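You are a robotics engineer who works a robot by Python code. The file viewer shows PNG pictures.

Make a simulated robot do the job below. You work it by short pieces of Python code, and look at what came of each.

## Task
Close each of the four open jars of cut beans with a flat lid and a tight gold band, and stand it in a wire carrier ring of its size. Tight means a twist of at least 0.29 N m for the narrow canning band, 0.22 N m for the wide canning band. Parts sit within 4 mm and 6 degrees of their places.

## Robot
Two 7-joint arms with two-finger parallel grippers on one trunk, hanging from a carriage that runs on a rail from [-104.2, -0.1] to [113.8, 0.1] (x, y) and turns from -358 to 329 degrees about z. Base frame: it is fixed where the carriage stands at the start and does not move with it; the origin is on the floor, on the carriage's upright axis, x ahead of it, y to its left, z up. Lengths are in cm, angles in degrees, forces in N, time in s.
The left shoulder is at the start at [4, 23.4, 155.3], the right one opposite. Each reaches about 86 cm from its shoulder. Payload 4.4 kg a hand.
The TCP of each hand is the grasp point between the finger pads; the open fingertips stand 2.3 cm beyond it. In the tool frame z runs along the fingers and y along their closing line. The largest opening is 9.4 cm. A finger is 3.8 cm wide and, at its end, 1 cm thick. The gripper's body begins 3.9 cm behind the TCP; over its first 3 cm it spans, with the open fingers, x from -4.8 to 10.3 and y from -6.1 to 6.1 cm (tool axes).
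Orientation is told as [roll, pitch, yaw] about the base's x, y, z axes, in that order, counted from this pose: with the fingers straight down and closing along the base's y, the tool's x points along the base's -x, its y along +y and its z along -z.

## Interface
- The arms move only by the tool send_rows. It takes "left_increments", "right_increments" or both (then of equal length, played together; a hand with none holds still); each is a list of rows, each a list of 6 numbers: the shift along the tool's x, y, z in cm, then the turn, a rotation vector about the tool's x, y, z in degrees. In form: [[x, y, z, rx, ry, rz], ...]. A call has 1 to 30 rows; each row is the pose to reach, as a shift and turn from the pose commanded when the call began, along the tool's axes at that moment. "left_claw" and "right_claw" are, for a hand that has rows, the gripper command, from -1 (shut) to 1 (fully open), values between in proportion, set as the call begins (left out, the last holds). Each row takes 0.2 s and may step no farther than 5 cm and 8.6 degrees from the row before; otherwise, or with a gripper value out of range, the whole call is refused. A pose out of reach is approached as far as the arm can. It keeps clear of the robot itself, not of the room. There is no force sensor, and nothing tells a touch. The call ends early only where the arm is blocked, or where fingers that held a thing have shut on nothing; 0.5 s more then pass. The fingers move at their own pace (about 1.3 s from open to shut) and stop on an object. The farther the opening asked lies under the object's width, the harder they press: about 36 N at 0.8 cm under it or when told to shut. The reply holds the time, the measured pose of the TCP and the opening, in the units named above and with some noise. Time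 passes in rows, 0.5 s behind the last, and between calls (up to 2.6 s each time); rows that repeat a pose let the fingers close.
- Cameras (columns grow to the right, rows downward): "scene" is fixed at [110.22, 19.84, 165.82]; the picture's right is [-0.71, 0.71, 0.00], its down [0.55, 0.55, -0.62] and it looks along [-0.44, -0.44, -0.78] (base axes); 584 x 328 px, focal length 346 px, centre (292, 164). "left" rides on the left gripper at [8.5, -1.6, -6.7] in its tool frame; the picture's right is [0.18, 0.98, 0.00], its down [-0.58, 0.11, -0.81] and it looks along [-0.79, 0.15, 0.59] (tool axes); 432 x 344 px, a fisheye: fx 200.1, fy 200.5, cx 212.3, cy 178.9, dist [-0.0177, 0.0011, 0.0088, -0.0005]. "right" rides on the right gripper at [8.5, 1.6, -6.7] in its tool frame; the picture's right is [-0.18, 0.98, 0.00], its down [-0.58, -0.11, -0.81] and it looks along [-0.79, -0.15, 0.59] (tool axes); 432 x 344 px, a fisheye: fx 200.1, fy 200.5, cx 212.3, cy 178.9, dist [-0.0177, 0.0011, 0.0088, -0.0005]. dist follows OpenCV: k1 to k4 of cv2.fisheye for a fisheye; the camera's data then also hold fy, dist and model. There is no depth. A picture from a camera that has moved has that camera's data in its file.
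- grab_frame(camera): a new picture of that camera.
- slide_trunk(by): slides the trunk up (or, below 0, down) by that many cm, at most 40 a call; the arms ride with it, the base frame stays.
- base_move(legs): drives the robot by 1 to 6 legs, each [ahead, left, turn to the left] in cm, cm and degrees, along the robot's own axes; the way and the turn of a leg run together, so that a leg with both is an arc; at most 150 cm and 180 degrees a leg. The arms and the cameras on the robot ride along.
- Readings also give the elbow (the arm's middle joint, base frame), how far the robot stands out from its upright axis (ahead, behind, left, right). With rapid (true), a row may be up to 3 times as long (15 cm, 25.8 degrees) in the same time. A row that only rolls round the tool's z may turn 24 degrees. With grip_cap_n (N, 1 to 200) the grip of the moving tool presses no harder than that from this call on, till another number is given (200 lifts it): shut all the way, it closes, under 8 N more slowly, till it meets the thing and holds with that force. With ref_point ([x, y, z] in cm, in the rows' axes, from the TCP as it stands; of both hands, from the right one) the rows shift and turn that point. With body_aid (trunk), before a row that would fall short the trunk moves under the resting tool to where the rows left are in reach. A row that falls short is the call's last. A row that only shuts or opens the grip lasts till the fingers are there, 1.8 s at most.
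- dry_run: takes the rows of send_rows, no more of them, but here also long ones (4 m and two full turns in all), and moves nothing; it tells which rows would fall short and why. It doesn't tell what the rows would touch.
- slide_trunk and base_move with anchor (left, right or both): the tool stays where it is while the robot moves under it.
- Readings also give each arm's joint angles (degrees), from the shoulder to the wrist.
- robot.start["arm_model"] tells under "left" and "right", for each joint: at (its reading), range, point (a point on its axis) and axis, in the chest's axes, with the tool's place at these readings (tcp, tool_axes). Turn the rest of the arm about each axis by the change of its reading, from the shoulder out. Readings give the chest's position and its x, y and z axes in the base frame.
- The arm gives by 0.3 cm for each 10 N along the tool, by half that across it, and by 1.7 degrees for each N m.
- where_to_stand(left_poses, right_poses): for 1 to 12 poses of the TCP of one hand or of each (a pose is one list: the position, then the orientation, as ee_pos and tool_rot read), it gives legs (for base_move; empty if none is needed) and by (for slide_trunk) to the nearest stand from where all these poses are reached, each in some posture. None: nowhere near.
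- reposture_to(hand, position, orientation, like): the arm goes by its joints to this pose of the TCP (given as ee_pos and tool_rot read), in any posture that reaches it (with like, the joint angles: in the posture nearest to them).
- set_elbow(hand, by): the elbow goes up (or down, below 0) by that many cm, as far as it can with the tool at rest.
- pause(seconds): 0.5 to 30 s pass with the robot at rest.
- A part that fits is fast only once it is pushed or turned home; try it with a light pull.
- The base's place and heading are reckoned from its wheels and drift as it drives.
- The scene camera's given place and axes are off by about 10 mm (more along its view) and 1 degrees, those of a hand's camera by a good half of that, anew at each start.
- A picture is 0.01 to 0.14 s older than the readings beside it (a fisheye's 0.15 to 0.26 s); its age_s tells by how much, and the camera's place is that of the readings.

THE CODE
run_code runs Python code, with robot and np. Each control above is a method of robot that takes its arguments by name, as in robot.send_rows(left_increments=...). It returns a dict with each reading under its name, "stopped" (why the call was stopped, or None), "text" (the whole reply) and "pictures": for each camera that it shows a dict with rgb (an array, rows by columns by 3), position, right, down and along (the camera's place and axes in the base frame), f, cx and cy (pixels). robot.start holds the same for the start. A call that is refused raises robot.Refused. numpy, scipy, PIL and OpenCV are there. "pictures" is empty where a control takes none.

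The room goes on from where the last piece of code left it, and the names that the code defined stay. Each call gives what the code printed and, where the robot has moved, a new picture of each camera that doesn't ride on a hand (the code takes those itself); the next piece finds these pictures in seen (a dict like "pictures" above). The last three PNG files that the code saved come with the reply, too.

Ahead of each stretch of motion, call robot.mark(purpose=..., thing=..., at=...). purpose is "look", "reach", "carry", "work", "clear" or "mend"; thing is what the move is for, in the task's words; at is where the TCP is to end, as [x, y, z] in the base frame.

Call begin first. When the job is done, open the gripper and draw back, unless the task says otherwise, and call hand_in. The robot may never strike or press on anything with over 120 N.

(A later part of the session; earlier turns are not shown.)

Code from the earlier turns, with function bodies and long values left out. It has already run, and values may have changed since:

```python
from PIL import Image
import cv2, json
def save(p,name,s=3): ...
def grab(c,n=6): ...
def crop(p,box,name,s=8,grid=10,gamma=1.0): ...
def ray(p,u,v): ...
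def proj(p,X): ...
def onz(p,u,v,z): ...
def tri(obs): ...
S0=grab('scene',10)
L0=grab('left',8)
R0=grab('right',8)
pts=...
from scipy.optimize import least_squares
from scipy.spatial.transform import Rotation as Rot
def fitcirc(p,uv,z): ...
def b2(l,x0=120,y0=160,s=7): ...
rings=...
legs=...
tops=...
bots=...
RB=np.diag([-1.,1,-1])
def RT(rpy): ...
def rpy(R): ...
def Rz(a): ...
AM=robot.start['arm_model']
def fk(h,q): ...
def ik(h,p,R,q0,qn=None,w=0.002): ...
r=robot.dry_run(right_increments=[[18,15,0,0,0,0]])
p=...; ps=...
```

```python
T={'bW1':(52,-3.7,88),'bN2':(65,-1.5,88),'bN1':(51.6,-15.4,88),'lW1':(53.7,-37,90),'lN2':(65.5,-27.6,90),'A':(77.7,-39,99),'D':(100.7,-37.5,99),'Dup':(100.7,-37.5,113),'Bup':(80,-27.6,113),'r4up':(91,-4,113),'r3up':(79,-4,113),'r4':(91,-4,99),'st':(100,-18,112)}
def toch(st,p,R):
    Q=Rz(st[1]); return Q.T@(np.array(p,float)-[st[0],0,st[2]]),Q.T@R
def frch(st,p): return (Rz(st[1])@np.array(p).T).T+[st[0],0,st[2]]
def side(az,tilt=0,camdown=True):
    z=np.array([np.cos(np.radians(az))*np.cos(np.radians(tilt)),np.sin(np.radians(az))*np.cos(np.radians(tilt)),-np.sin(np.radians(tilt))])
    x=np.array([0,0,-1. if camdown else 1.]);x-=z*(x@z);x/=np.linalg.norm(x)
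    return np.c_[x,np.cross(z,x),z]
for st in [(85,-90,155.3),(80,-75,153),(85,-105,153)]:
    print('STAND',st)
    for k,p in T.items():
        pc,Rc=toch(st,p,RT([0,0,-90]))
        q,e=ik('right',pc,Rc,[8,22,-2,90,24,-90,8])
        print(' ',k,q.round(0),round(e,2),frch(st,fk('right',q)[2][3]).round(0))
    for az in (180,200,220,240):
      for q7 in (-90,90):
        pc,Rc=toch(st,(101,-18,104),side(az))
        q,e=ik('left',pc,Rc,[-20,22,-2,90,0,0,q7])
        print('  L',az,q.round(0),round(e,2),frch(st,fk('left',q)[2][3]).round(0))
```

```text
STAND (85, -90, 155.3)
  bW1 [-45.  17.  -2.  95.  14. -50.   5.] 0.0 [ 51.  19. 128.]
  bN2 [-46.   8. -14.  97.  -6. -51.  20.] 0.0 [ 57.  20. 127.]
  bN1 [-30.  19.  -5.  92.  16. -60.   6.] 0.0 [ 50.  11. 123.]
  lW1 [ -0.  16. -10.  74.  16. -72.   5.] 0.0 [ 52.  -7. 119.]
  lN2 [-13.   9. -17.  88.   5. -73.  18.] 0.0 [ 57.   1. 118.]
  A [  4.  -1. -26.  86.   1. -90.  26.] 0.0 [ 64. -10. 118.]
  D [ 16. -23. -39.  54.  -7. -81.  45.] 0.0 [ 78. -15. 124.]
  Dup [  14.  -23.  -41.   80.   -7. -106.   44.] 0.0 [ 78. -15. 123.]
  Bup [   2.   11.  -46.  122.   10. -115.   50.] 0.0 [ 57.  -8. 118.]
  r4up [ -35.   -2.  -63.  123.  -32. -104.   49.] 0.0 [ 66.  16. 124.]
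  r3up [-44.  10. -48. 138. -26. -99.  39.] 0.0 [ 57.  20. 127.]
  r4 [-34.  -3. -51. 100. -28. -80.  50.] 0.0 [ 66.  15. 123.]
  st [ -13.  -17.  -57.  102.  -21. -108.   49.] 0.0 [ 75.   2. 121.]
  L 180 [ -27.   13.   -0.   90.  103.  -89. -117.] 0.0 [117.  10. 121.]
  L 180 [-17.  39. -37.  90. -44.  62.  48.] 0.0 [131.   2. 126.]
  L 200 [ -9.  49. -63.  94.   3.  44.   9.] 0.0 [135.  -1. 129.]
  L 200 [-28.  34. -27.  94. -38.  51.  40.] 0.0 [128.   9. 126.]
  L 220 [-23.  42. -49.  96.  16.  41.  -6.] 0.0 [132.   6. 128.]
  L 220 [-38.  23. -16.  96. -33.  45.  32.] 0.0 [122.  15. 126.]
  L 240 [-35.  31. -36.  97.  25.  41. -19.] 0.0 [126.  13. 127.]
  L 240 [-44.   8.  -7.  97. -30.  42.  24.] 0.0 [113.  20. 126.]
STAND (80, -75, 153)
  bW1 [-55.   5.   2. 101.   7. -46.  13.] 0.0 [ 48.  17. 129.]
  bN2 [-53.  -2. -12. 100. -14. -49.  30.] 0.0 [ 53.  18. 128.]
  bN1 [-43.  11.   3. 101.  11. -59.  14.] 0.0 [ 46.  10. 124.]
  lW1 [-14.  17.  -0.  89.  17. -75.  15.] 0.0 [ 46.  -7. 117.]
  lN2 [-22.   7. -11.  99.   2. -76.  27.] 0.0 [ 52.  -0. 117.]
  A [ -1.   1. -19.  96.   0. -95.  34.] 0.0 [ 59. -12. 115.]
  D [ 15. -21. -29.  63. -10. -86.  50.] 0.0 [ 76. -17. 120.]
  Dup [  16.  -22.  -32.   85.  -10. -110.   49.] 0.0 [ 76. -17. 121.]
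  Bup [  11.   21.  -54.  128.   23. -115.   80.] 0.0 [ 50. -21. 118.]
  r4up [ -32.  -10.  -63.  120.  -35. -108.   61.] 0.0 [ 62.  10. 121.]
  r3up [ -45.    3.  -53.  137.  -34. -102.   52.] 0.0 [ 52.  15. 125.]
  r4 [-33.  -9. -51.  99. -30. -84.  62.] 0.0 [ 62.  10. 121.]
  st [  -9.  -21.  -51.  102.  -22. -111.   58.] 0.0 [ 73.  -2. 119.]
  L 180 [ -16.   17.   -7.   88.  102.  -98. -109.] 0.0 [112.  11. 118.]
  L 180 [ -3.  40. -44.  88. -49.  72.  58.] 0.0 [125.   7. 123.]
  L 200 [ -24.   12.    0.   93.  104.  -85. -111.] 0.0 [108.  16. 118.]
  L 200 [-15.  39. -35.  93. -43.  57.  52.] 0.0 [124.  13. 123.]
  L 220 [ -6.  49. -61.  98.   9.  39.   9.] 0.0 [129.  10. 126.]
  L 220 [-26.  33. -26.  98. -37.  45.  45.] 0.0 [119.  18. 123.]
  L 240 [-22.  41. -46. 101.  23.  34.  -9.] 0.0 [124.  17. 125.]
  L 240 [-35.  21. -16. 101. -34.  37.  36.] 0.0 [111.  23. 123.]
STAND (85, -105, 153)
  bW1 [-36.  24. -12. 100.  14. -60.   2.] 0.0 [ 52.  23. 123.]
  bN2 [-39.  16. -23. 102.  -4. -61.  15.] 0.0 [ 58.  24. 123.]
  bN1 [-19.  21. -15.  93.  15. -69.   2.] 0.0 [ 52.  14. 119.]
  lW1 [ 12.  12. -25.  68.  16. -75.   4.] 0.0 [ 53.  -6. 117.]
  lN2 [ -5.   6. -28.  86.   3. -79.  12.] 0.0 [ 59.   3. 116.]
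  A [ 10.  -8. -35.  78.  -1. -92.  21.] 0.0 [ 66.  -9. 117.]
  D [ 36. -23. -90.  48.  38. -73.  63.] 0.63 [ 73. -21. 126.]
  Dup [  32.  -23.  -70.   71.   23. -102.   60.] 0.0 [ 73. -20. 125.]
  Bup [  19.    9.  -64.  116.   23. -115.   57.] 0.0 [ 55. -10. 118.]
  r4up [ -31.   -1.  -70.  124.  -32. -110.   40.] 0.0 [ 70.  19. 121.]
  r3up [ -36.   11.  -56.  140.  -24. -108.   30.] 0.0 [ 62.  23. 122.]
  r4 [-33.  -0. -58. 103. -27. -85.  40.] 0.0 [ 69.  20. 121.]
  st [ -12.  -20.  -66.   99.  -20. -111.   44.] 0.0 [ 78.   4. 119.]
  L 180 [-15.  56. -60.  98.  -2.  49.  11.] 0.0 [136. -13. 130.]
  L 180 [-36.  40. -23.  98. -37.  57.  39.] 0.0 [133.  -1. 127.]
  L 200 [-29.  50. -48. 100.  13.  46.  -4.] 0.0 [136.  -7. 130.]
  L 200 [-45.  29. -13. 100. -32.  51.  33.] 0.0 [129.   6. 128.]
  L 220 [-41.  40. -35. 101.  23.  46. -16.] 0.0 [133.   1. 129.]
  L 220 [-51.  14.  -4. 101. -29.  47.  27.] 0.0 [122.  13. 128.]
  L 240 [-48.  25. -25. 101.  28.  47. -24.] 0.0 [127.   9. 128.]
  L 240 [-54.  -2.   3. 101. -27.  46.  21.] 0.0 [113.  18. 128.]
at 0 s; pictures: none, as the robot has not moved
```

```python
crop(L0,(105,180,275,250),'a.png',8,gamma=.8)
print('baseboard',onz(L0,215,231,0),'white lid',onz(L0,158,222,85.5),onz(L0,158,222,88),'red',onz(L0,136,216,88),'big jar',onz(L0,128,222,85.5))
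def fingerlines(w):
    L=[]
    for s in(-1,1):
        y=s*w/2
        L+= [[(1.9,y,2.3),(-1.9,y,2.3)],[(1.9,y,2.3),(1.9,y,-3.)],[(-1.9,y,2.3),(-1.9,y,-3.)],[(1.9,y,2.3),(1.9,y+s,2.3)]]
    return [np.linspace(a,b,20) for a,b in L]
def overlay(p,curves,box,name,s=4,gamma=1.,col=(255,0,0),step=1):
    im=crop(p,box,name,s,grid=10 if s>=5 else 20,gamma=gamma)
    for c in curves:
        uv=(proj(p,c)+.5-np.array(box[:2]))*s
        for a in uv[::step]: cv2.circle(im,(int(a[0]),int(a[1])),1,col,-1)
    Image.fromarray(im).save(name); return im
st=robot.start
for h,p,n in(('right',R0,'b.png'),('left',L0,'c.png')):
    R_=RT(st[h+'_tool_rot']);P_=np.array(st[h+'_ee_pos'])
    overlay(p,[l@R_.T+P_ for l in fingerlines(9.41)],(50,90,370,280),n,5,.55)
```

```text
baseboard [336.53  65.58   0.  ] white lid [118.8   -4.29  85.5 ] [112.89  -3.65  88.  ] red [109.6  -12.59  88.  ] big jar [123.53 -19.19  85.5 ]
at 0 s; pictures: a.png, b.png, c.png
```

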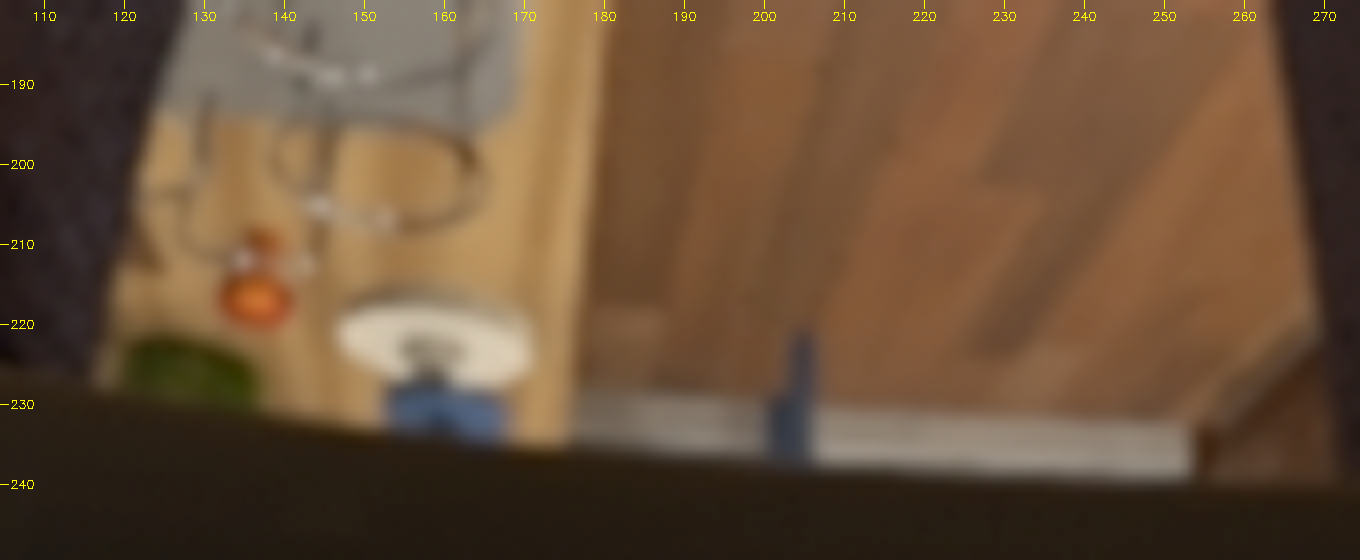

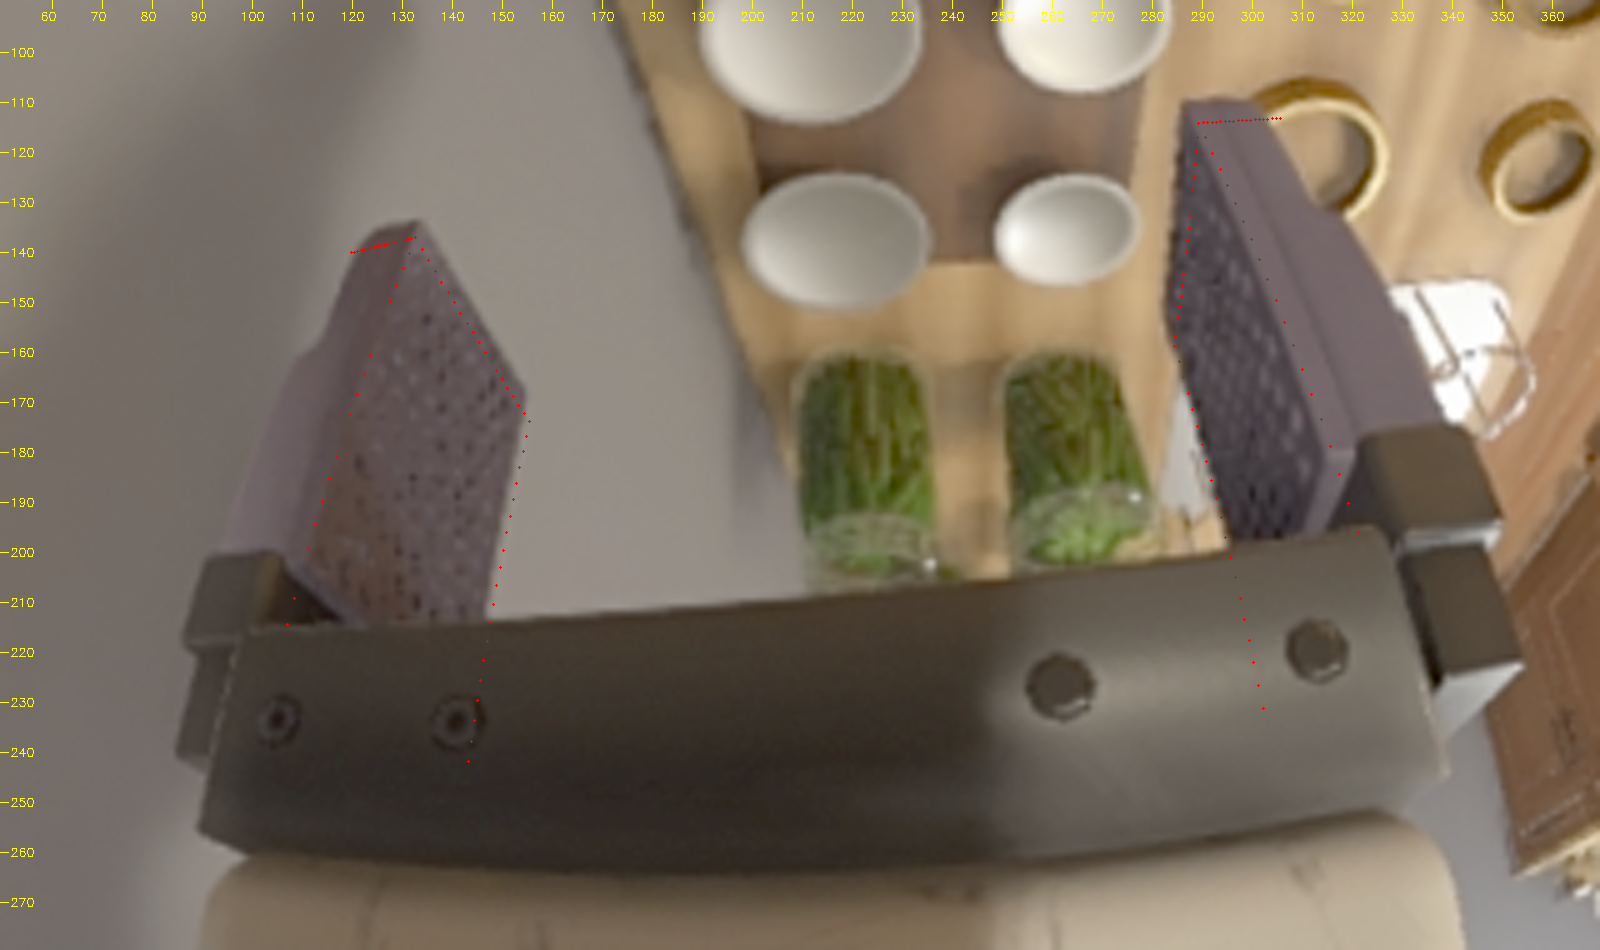

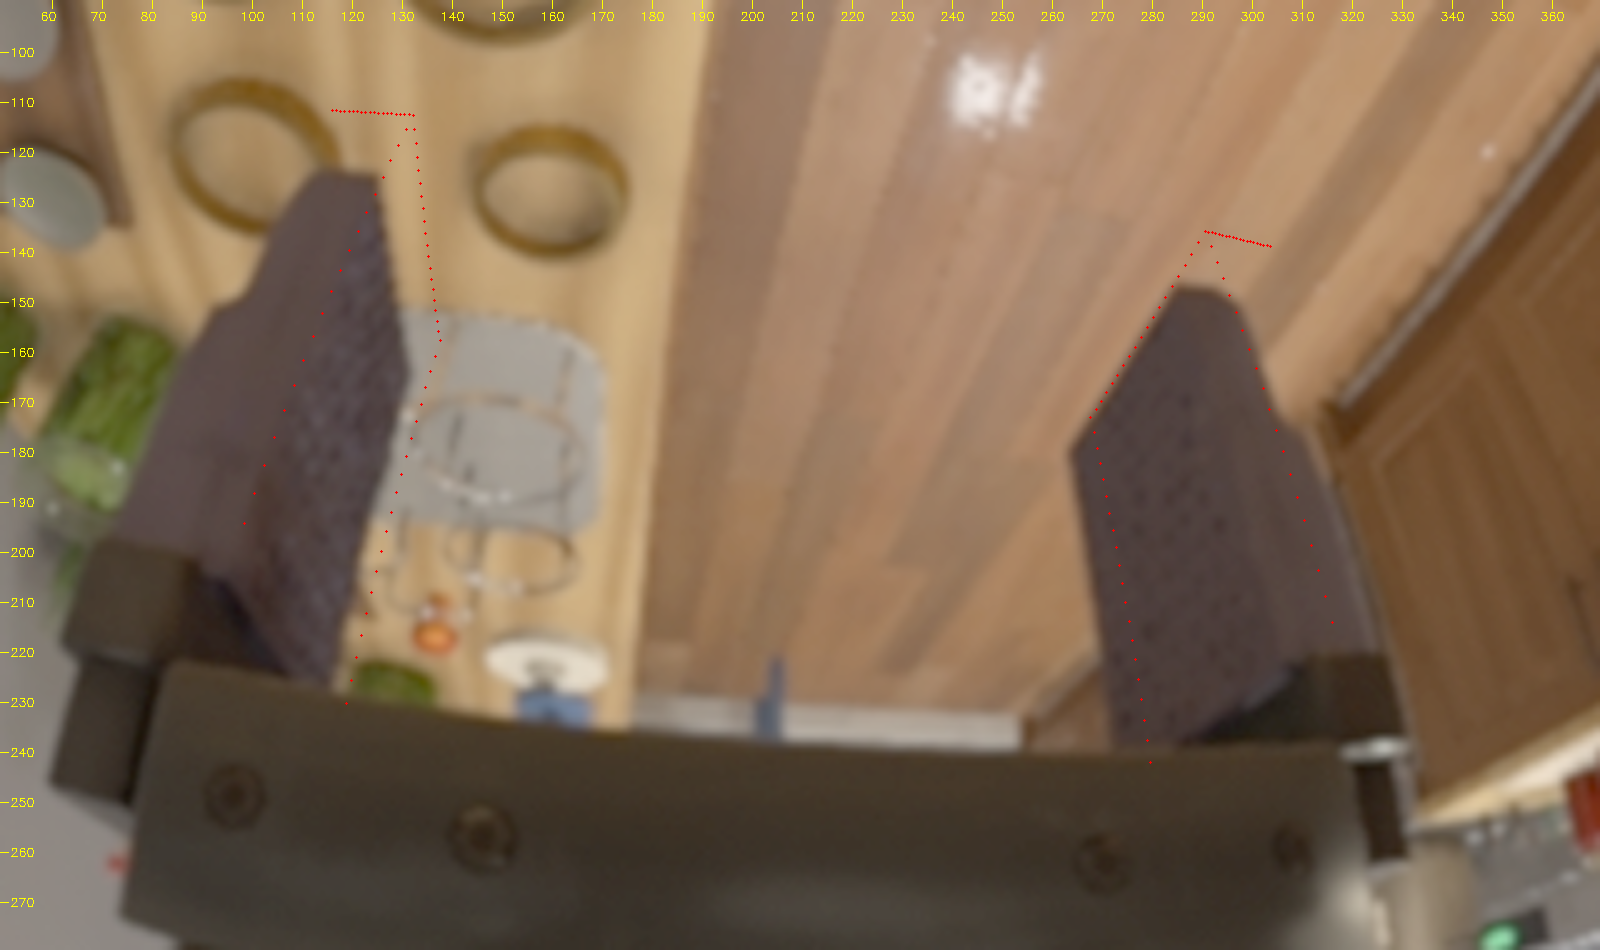

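```python
from scipy.spatial.transform import Slerp
from scipy.ndimage import gaussian_filter1d
LAST=robot.start
def meas(h,r=None):
    r=r or LAST; return np.array(r[h+'_ee_pos'],float),RT(r[h+'_tool_rot'])
CMD={'left':(np.array([44.47,6.14,113.92]),RT([0,0,0])),'right':(np.array([43.57,-34.64,114.24]),RT([0,0,0]))}
def rel(h,poses):
    p0,R0_=CMD[h]
    return [[*map(float,R0_.T@(p-p0)),*map(float,Rot.from_matrix(R0_.T@R).as_rotvec(degrees=True))] for p,R in poses]
def show(r,hs=('right',)):
    for h in hs:
        p,R=meas(h,r)
        print(h,'t',r['t'],'pos',p,'rot',r[h+'_tool_rot'],'w',r[h+'_gripper_width'],'| err',p-CMD[h][0],Rot.from_matrix(R@CMD[h][1].T).as_rotvec(degrees=True),'| q',r[h+'_joint angles'],'elb',r[h+'_elbow'],'chestz',r['chest position'][2])
    if r['stopped']: print('STOPPED',r['stopped'])
def send(right=None,left=None,**kw):
    global LAST
    a={}
    if right is not None: a['right_increments']=rel('right',right)
    if left is not None: a['left_increments']=rel('left',left)
    r=robot.send_rows(**a,**kw); LAST=r
    hs=[h for h,v in(('right',right),('left',left)) if v is not None]
    for h,v in(('right',right),('left',left)):
        if v is not None: CMD[h]=v[-1]
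    show(r,hs)
    if r['stopped']:
        print(r['text'])
        for h in hs: CMD[h]=meas(h,r)
    return r
def dry(right=None,left=None):
    a={}
    if right is not None: a['right_increments']=rel('right',right)
    if left is not None: a['left_increments']=rel('left',left)
    return robot.dry_run(**a)['text']
YAW=0.
def path(wps,step=3.5,astep=8.2,sm=1.0,y0=None):
    """top-down hand: waypoints (x,y,z,yaw), corners rounded, eased ends"""
    W=np.array([[*CMD['right'][0],YAW if y0 is None else y0]]+[list(w) for w in wps],float)
    d=np.diff(W,axis=0); c=np.maximum(np.linalg.norm(d[:,:3],axis=1)/step,np.abs(d[:,3])/astep)+1e-6
    s=np.r_[0,np.cumsum(c)]; pad=sm*.5
    tt=np.arange(-pad*3,s[-1]+pad*3+.02,.02)
    X=np.c_[[np.interp(tt,s,W[:,i]) for i in range(4)]].T
    if sm>0:
        k=max(1,int(sm/.02))|1; X=np.c_[[np.convolve(np.pad(X[:,i],k//2,mode='edge'),np.ones(k)/k,'valid') for i in range(4)]].T
    n=int(np.ceil(s[-1]+2*pad)); ts=np.linspace(-pad,s[-1]+pad,n+1)[1:]
    Y=np.c_[[np.interp(ts,tt,X[:,i]) for i in range(4)]].T; Y[-1]=W[-1]
    return [(y[:3],RT([0,0,y[3]])) for y in Y]
def go(wps,step=3.5,astep=8.2,sm=1.0,**kw):
    global YAW
    ps=path(wps,step,astep,sm)
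    t=dry(right=ps)
    if 'every row' not in t: print('DRY:',t); return None
    r=send(right=ps,**kw)
    YAW=wps[-1][3] if not r['stopped'] else wps[-1][3]+((r['right_tool_rot'][2]-wps[-1][3]+180)%360-180)
    return r
VIEWS={}
def view(name,c='right',n=5):
    p=grab(c,n); p['tool']=meas(c) if c!='scene' else None; p['cmd']=CMD.get(c); p['cam']=c; p['w']=LAST.get(c+'_gripper_width'); VIEWS[name]=p; return p
for n_,p,c in(('R0',R0,'right'),('L0',L0,'left')): p['tool']=meas(c);p['cmd']=CMD[c];p['cam']=c;p['w']=9.41;VIEWS[n_]=p
S0['cam']='scene';VIEWS['S0']=S0
print('wall edge',[onz(R0,u,v,85.3) for u,v in((163,55),(177,98),(192,140),(205,178))])
print('sample top',[onz(S0,64,192,z) for z in(108,112,116)])
stn=(88,-90,155.3)
pc,Rc=toch(stn,(106.3,-9.5,105),side(200))
qL,e=ik('left',pc,Rc,[-22,36,-35,94,-22,47,28]);print(qL,e,frch(stn,fk('left',qL)[2][3]))
robot.mark(purpose='reach',thing='narrow flat lid',at=[23,-20,112])
r=go([(23,-20,112,0)])
view('R1')
robot.mark(purpose='reach',thing='jar of cut beans (holding hand made ready)',at=list(map(float,pc+[0,0,155.3])))
LAST=robot.reposture_to(hand='left',position=list(map(float,pc+[0,0,155.3])),orientation=list(map(float,rpy(Rc))),like=list(map(float,qL)))
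CMD['left']=(pc+[0,0,155.3],Rc)
print(LAST['text']);show(LAST,('left','right'))
save(VIEWS['R1'],'a.png',2);save(view('L1','left'),'b.png',2)
```

```text
wall edge [array([ 44.23, -43.72,  85.3 ]), array([ 54.  , -43.87,  85.3 ]), array([ 66.08, -43.81,  85.3 ]), array([ 81.63, -43.97,  85.3 ])]
sample top [array([115.2 , -39.79, 108.  ]), array([114.86, -35.66, 112.  ]), array([114.51, -31.54, 116.  ])]
[-35.92  42.89 -34.63  96.75 -22.46  50.93  21.84] 7.782046089488404e-05 [135.63  10.71 130.6 ]
right t 2.2 pos [ 22.89 -20.11 112.16] rot [0.0, -0.1, 0.0] w 9.41 | err [-0.11 -0.11  0.16] [ 0.  -0.1  0. ] | q [-21.3, 14.4, -15.9, 134.6, 7.4, -109.9, 22.7] elb [-6.41, -31.81, 120.06] chestz 155.3
solution.py:74: UserWarning: Gimbal lock detected. Setting third angle to zero since it is not possible to uniquely determine all angles.
t: 6.1
left_ee_pos: [9.45, 18.3, 104.95]
left_tool_rot: [-2.1, -89.9, -68.0]
left_gripper_width: 9.42
left_joint angles: [-35.7, 43.4, -35.4, 97.0, -21.6, 50.3, 21.1]
left_elbow: [-10.43, 47.82, 130.82]
right_ee_pos: [22.85, -20.16, 112.15]
right_tool_rot: [0.1, 0.0, 0.0]
right_gripper_width: 9.41
right_joint angles: [-21.3, 14.4, -15.8, 134.7, 7.6, -109.9, 22.7]
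right_elbow: [-6.28, -31.87, 120.21]
trunk travel left (down, up): [-77.0, 0.0]
robot x, y, heading: [0.2, -0.02, 0.1]
stands out: [28.0, 18.5, 56.3, 38.7]
chest position: [0.04, 0.07, 155.28]
chest axes: [[1.0, 0.0, 0.0], [0.0, 1.0, 0.0], [0.0, 0.0, 1.0]]
left t 6.1 pos [  9.45  18.3  104.95] rot [-2.1, -89.9, -68.0] w 9.42 | err [-0.05  0.   -0.05] [ 0.09  0.04 -0.1 ] | q [-35.7, 43.4, -35.4, 97.0, -21.6, 50.3, 21.1] elb [-10.43, 47.82, 130.82] chestz 155.28
right t 6.1 pos [ 22.85 -20.16 112.15] rot [0.1, 0.0, 0.0] w 9.41 | err [-0.15 -0.16  0.15] [0.1 0.  0. ] | q [-21.3, 14.4, -15.8, 134.7, 7.6, -109.9, 22.7] elb [-6.28, -31.87, 120.21] chestz 155.28
at 6 s; pictures: scene, a.png, b.png
```

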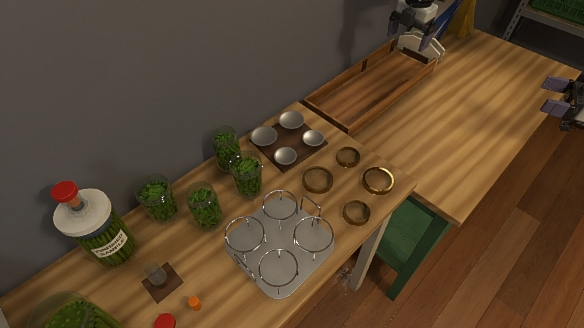

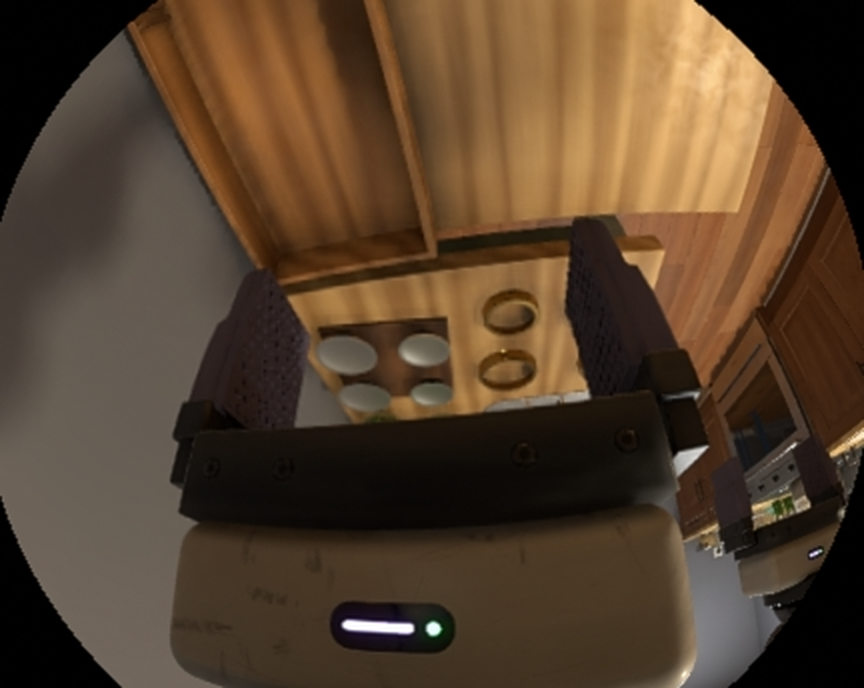

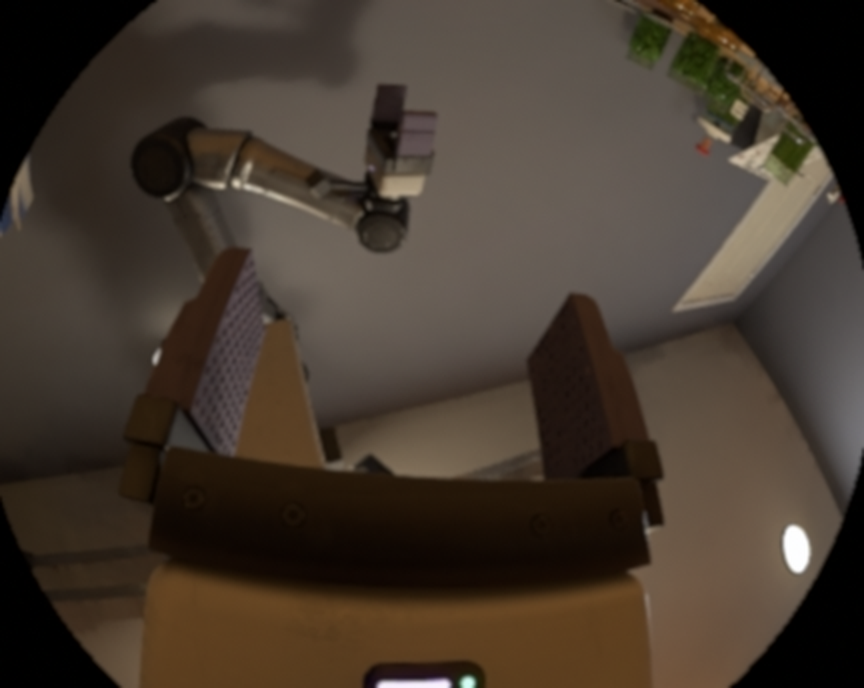

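```python
L1=VIEWS['L1']
crop(L1,(295,0,432,125),'a.png',9,gamma=.6)
crop(L1,(60,30,240,240),'b.png',5,gamma=.6)
print(onz(L0,398,60,0),onz(L0,318,172,0))
for u,v in((373,56),(376,55),(369,72),(366,79),(380,88),(352,74),(393,88)):
    o,d=ray(L1,u,v); print((u,v),[ (o+d*(x-o[0])/d[0]).round(1) for x in(115,125,135)])
```

```text
[ 23.9  144.02  -0.  ] [163.73 144.17   0.  ]
(373, 56) [array([115. , -30.6,  95.2]), array([125. , -35.6,  95.1]), array([135. , -40.6,  95. ])]
(376, 55) [array([115. , -29.3,  93.7]), array([125. , -34.2,  93.5]), array([135. , -39.1,  93.2])]
(369, 72) [array([115. , -28. , 104.3]), array([125. , -32.8, 105. ]), array([135. , -37.5, 105.7])]
(366, 79) [array([115. , -27.4, 108.7]), array([125. , -32.1, 109.8]), array([135. , -36.8, 110.9])]
(380, 88) [array([115. , -17.8, 107.4]), array([125. , -21.7, 108.4]), array([135. , -25.5, 109.4])]
(352, 74) [array([115. , -36.5, 111.7]), array([125. , -42.1, 113.1]), array([135. , -47.6, 114.4])]
(393, 88) [array([115. , -11.9, 102.6]), array([125. , -15.2, 103.1]), array([135. , -18.5, 103.7])]
at 6 s; pictures: a.png, b.png
```

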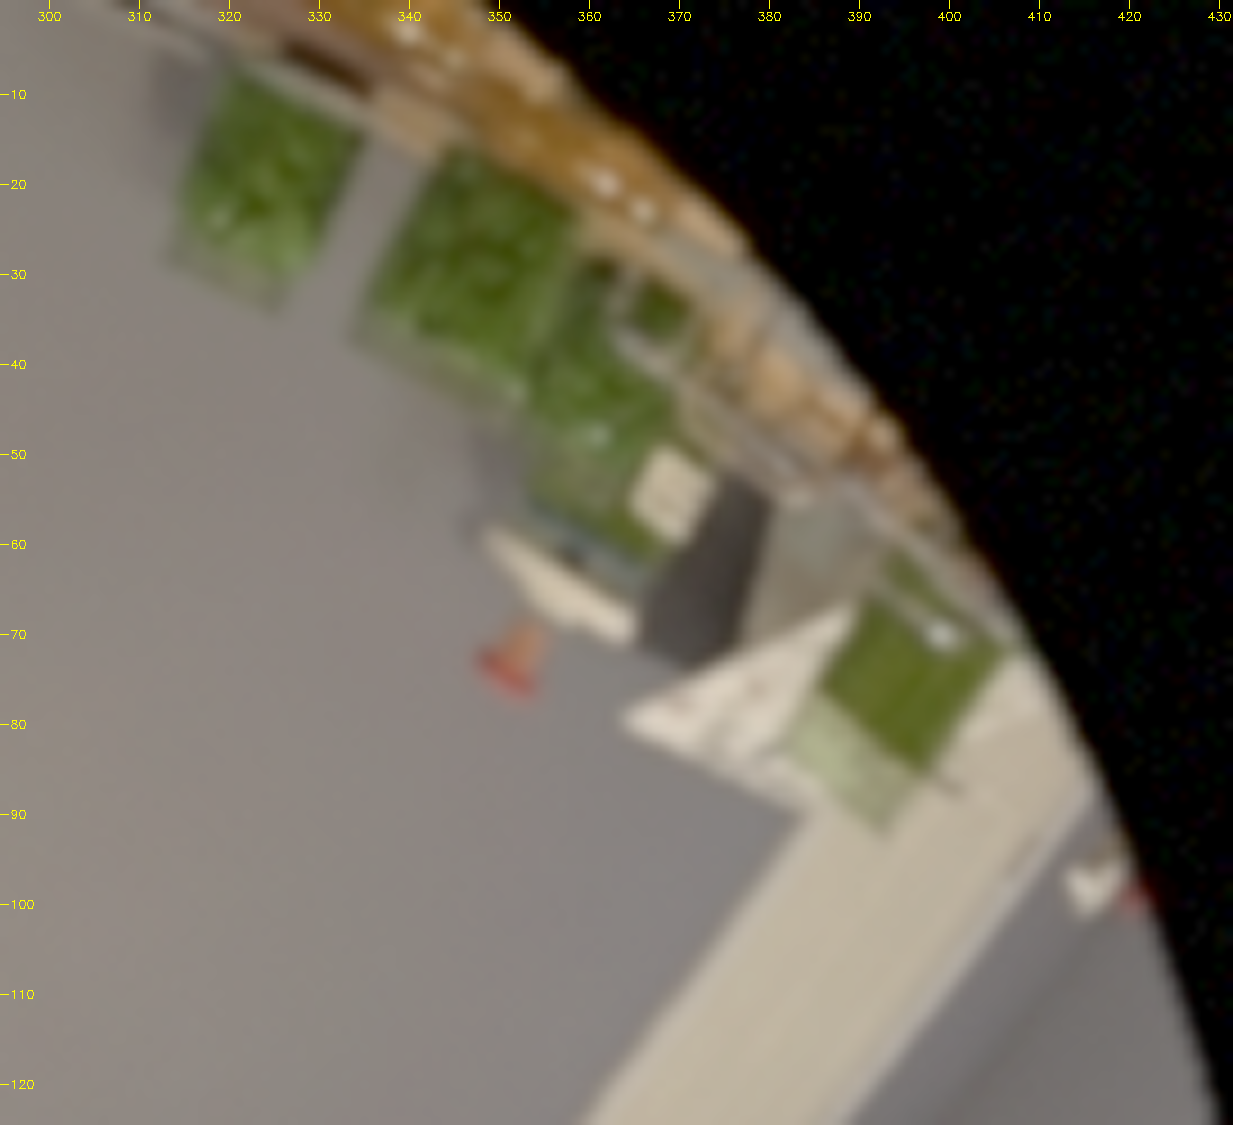

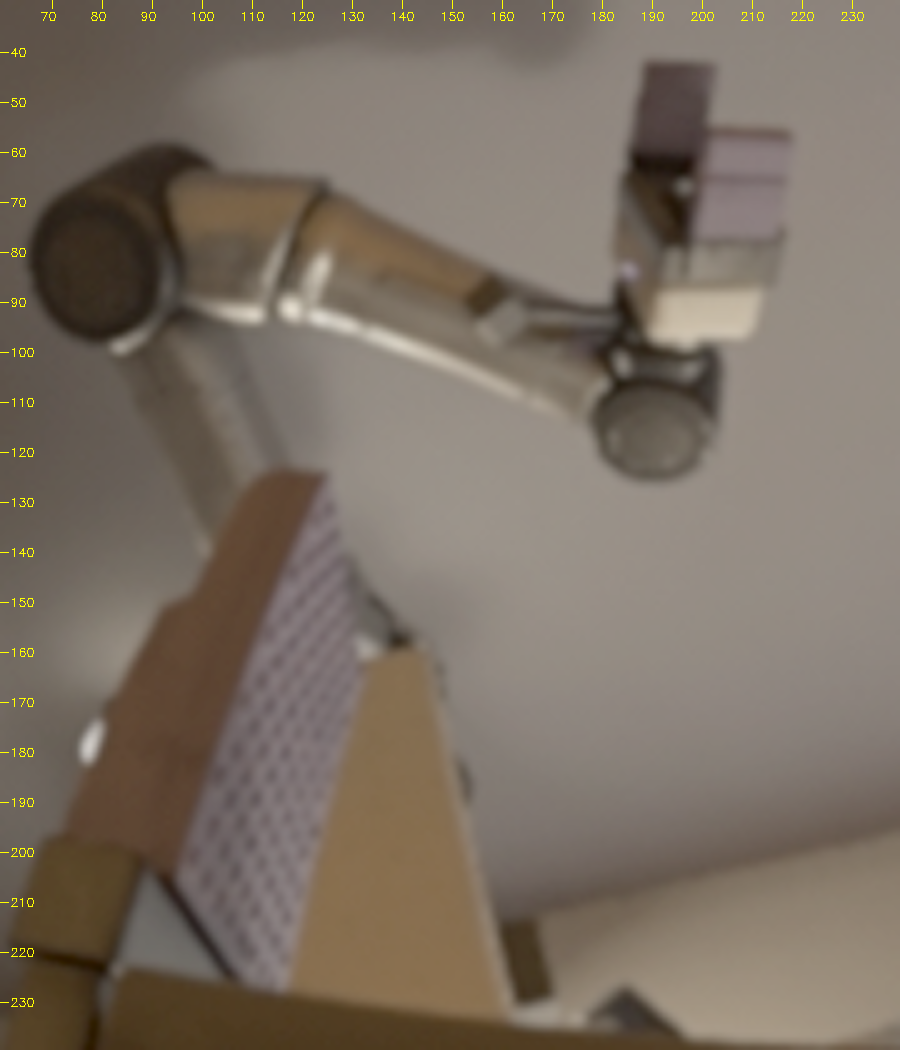

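```python
for u,v in((415,100),(421,100),(139,160)):
    o,d=ray(L1,u,v); print((u,v),[ (o+d*(x-o[0])/d[0]).round(1) for x in(125,130,135)] if u>300 else [(o+d*(y-o[1])/d[1]).round(1) for y in(10,5,0,-5)])
robot.mark(purpose='reach',thing='narrow flat lid',at=[68,-23,112])
LAST=robot.base_move(legs=[[88,0,0]]);print(LAST['text'])
CMD['right']=meas('right');CMD['left']=meas('left')
save(view('R2'),'a.png',3);save(view('L2','left'),'b.png',2);view('S2','scene');
```

```text
(415, 100) [array([125. ,  -1.4,  99.5]), array([130. ,  -2.5,  99.6]), array([135. ,  -3.5,  99.8])]
(421, 100) [array([125. ,   1.1,  97.2]), array([130. ,   0.2,  97.2]), array([135. ,  -0.8,  97.2])]
(139, 160) [array([  5.7,  10. , 112.3]), array([  5.7,   5. , 117.9]), array([  5.8,   0. , 123.5]), array([  5.8,  -5. , 129.1])]
t: 10.9
left_ee_pos: [97.7, 18.03, 105.01]
left_tool_rot: [-18.0, -89.9, -53.4]
left_gripper_width: 9.42
left_joint angles: [-35.6, 43.4, -35.4, 96.9, -21.5, 50.4, 21.2]
left_elbow: [78.43, 48.32, 130.84]
right_ee_pos: [110.09, -20.52, 112.14]
right_tool_rot: [-0.1, -0.1, -1.6]
right_gripper_width: 9.41
right_joint angles: [-21.3, 14.4, -15.8, 134.7, 7.6, -109.9, 22.7]
right_elbow: [80.37, -31.62, 120.35]
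trunk travel left (down, up): [-77.0, 0.0]
robot x, y, heading: [87.93, -0.04, -1.5]
stands out: [28.0, 18.5, 56.3, 38.7]
chest position: [87.91, 0.12, 155.23]
chest axes: [[0.9996, -0.0274, 0.0], [0.0274, 0.9996, 0.0002], [0.0, -0.0002, 1.0]]
at 11 s; pictures: scene, a.png, b.png
```

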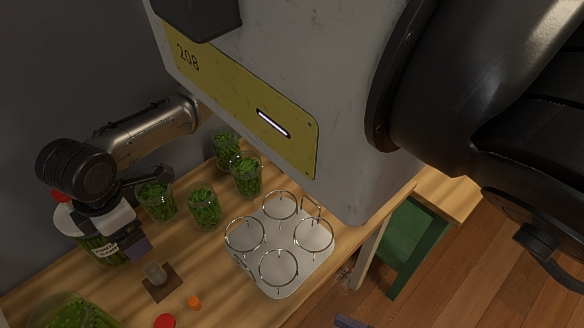

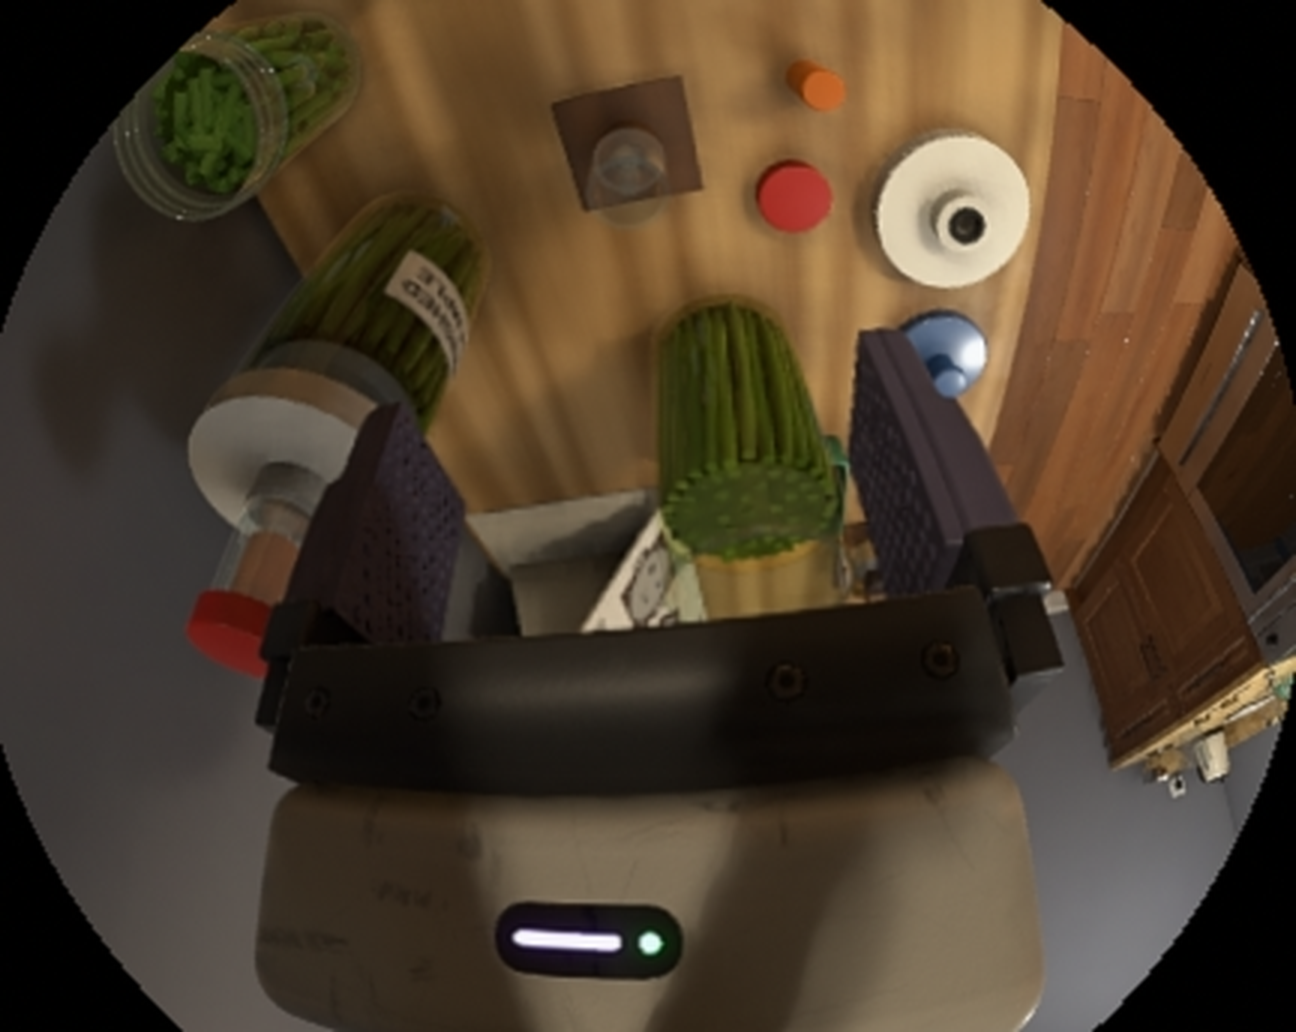

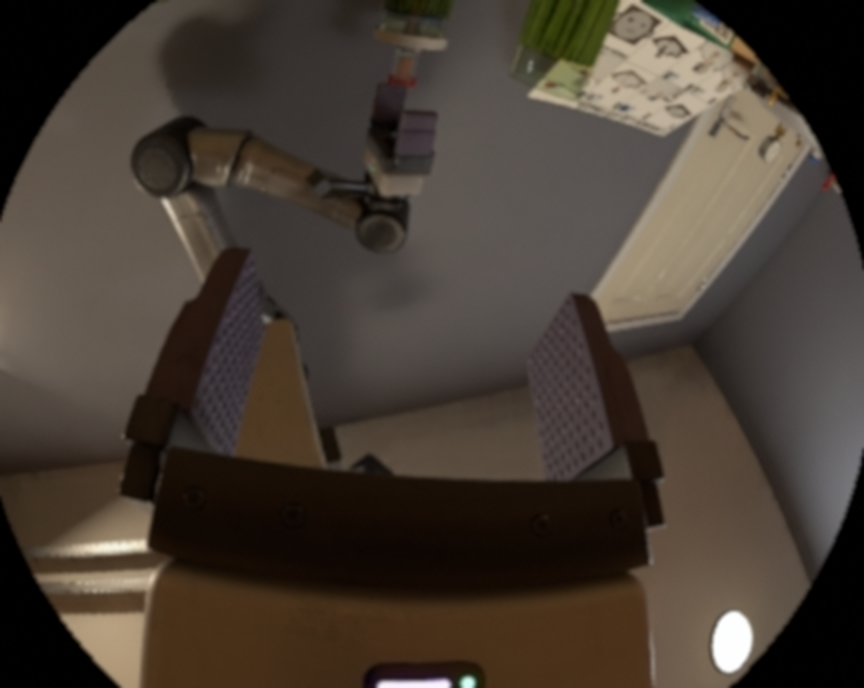

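```python
for n_ in('L0','L1','L2','R0','R1','R2'): print(n_,proj(VIEWS[n_],S0['position']))
R2=VIEWS['R2'];L2=VIEWS['L2'];S2=VIEWS['S2']
print('white lid',onz(R2,317,70,86.5),'blue',onz(R2,313,117,86.5),'D top',onz(R2,64,43,97.3),'big',onz(R2,241,115,85.5),'orange',onz(R2,269,26,85.3),'red',onz(R2,265,66,86.3))
print(tri([(R2,265,66),(S2,164.5,322)]),tri([(R2,274,29.5),(S2,193,300.5)]))
crop(L2,(250,120,432,344),'a.png',4,gamma=.6)
crop(L1,(250,60,432,300),'b.png',4,gamma=.6)
```

```text
L0 [[215.88 413.9 ]]
L1 [[355.47 211.84]]
L2 [[214.79 280.66]]
R0 [[390.2  380.63]]
R1 [[335.86 381.51]]
R2 [[629.12 582.55]]
white lid [116.49  -2.75  86.5 ] blue [127.51  -2.48  86.5 ] D top [100.23 -36.21  97.3 ] big [125.8  -17.91  85.5 ] orange [108.29 -10.94  85.3 ] red [115.27 -12.48  86.3 ]
(array([115.31, -12.84,  87.19]), [np.float64(0.4318029247446594), np.float64(0.4318029247446603)]) (array([108.44, -11.37,  89.56]), [np.float64(0.43759687406453984), np.float64(0.43759687406453074)])
at 11 s; pictures: a.png, b.png
```

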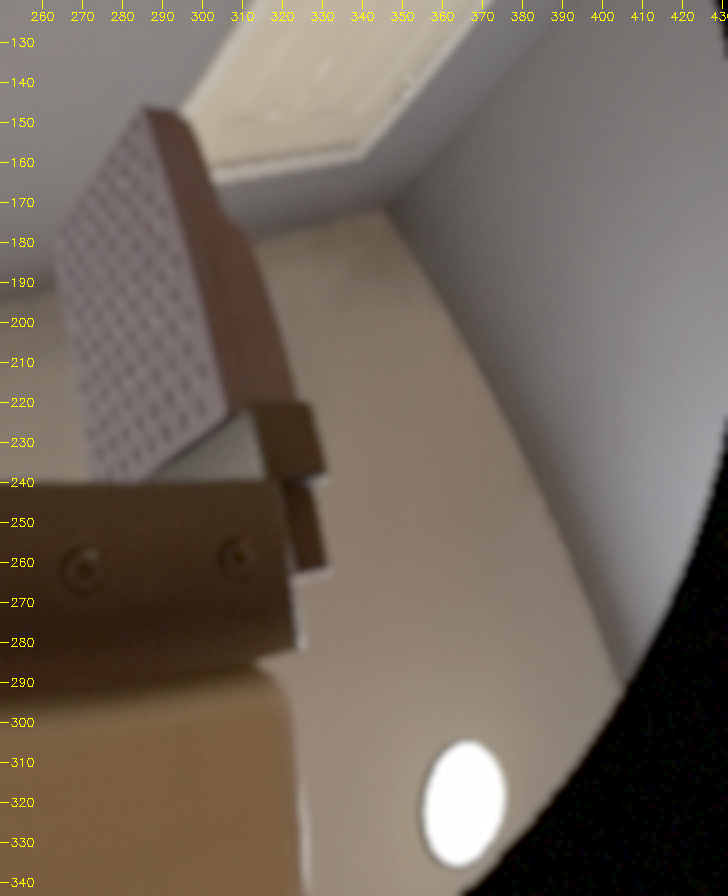

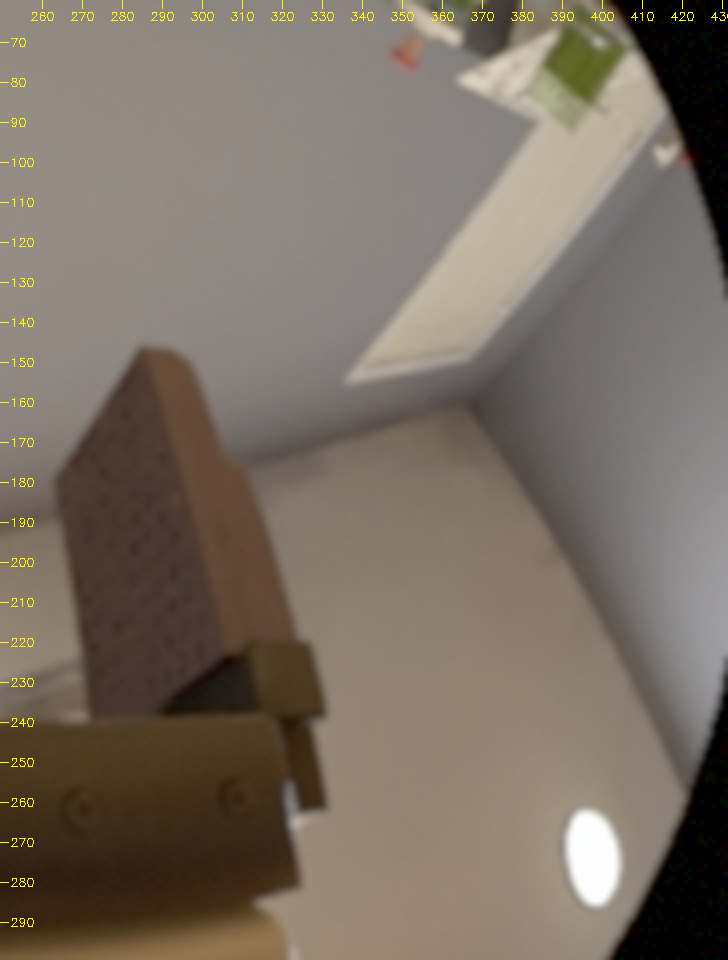

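```python
LAST=robot.base_move(legs=[[0,0,-88.5]]);print(LAST['text'])
CMD['right']=meas('right');CMD['left']=meas('left');YAW=LAST['right_tool_rot'][2]
save(view('R3'),'a.png',3);save(view('L3','left'),'b.png',2);view('S3','scene');
```

```text
t: 15.0
left_ee_pos: [105.98, -9.57, 105.01]
left_tool_rot: [-21.6, -89.7, -138.8]
left_gripper_width: 9.42
left_joint angles: [-35.6, 43.4, -35.4, 96.9, -21.5, 50.4, 21.2]
left_elbow: [135.92, 10.18, 130.54]
right_ee_pos: [67.37, -22.69, 112.09]
right_tool_rot: [0.0, 0.0, -90.6]
right_gripper_width: 9.41
right_joint angles: [-21.3, 14.4, -15.8, 134.7, 7.6, -109.9, 22.7]
right_elbow: [55.84, 6.74, 120.36]
trunk travel left (down, up): [-77.0, 0.0]
robot x, y, heading: [87.53, -0.3, -90.8]
stands out: [28.0, 18.5, 56.3, 38.7]
chest position: [87.91, 0.1, 155.23]
chest axes: [[-0.0096, -1.0, 0.0], [1.0, -0.0096, 0.0], [0.0, 0.0, 1.0]]
at 15 s; pictures: scene, a.png, b.png
```

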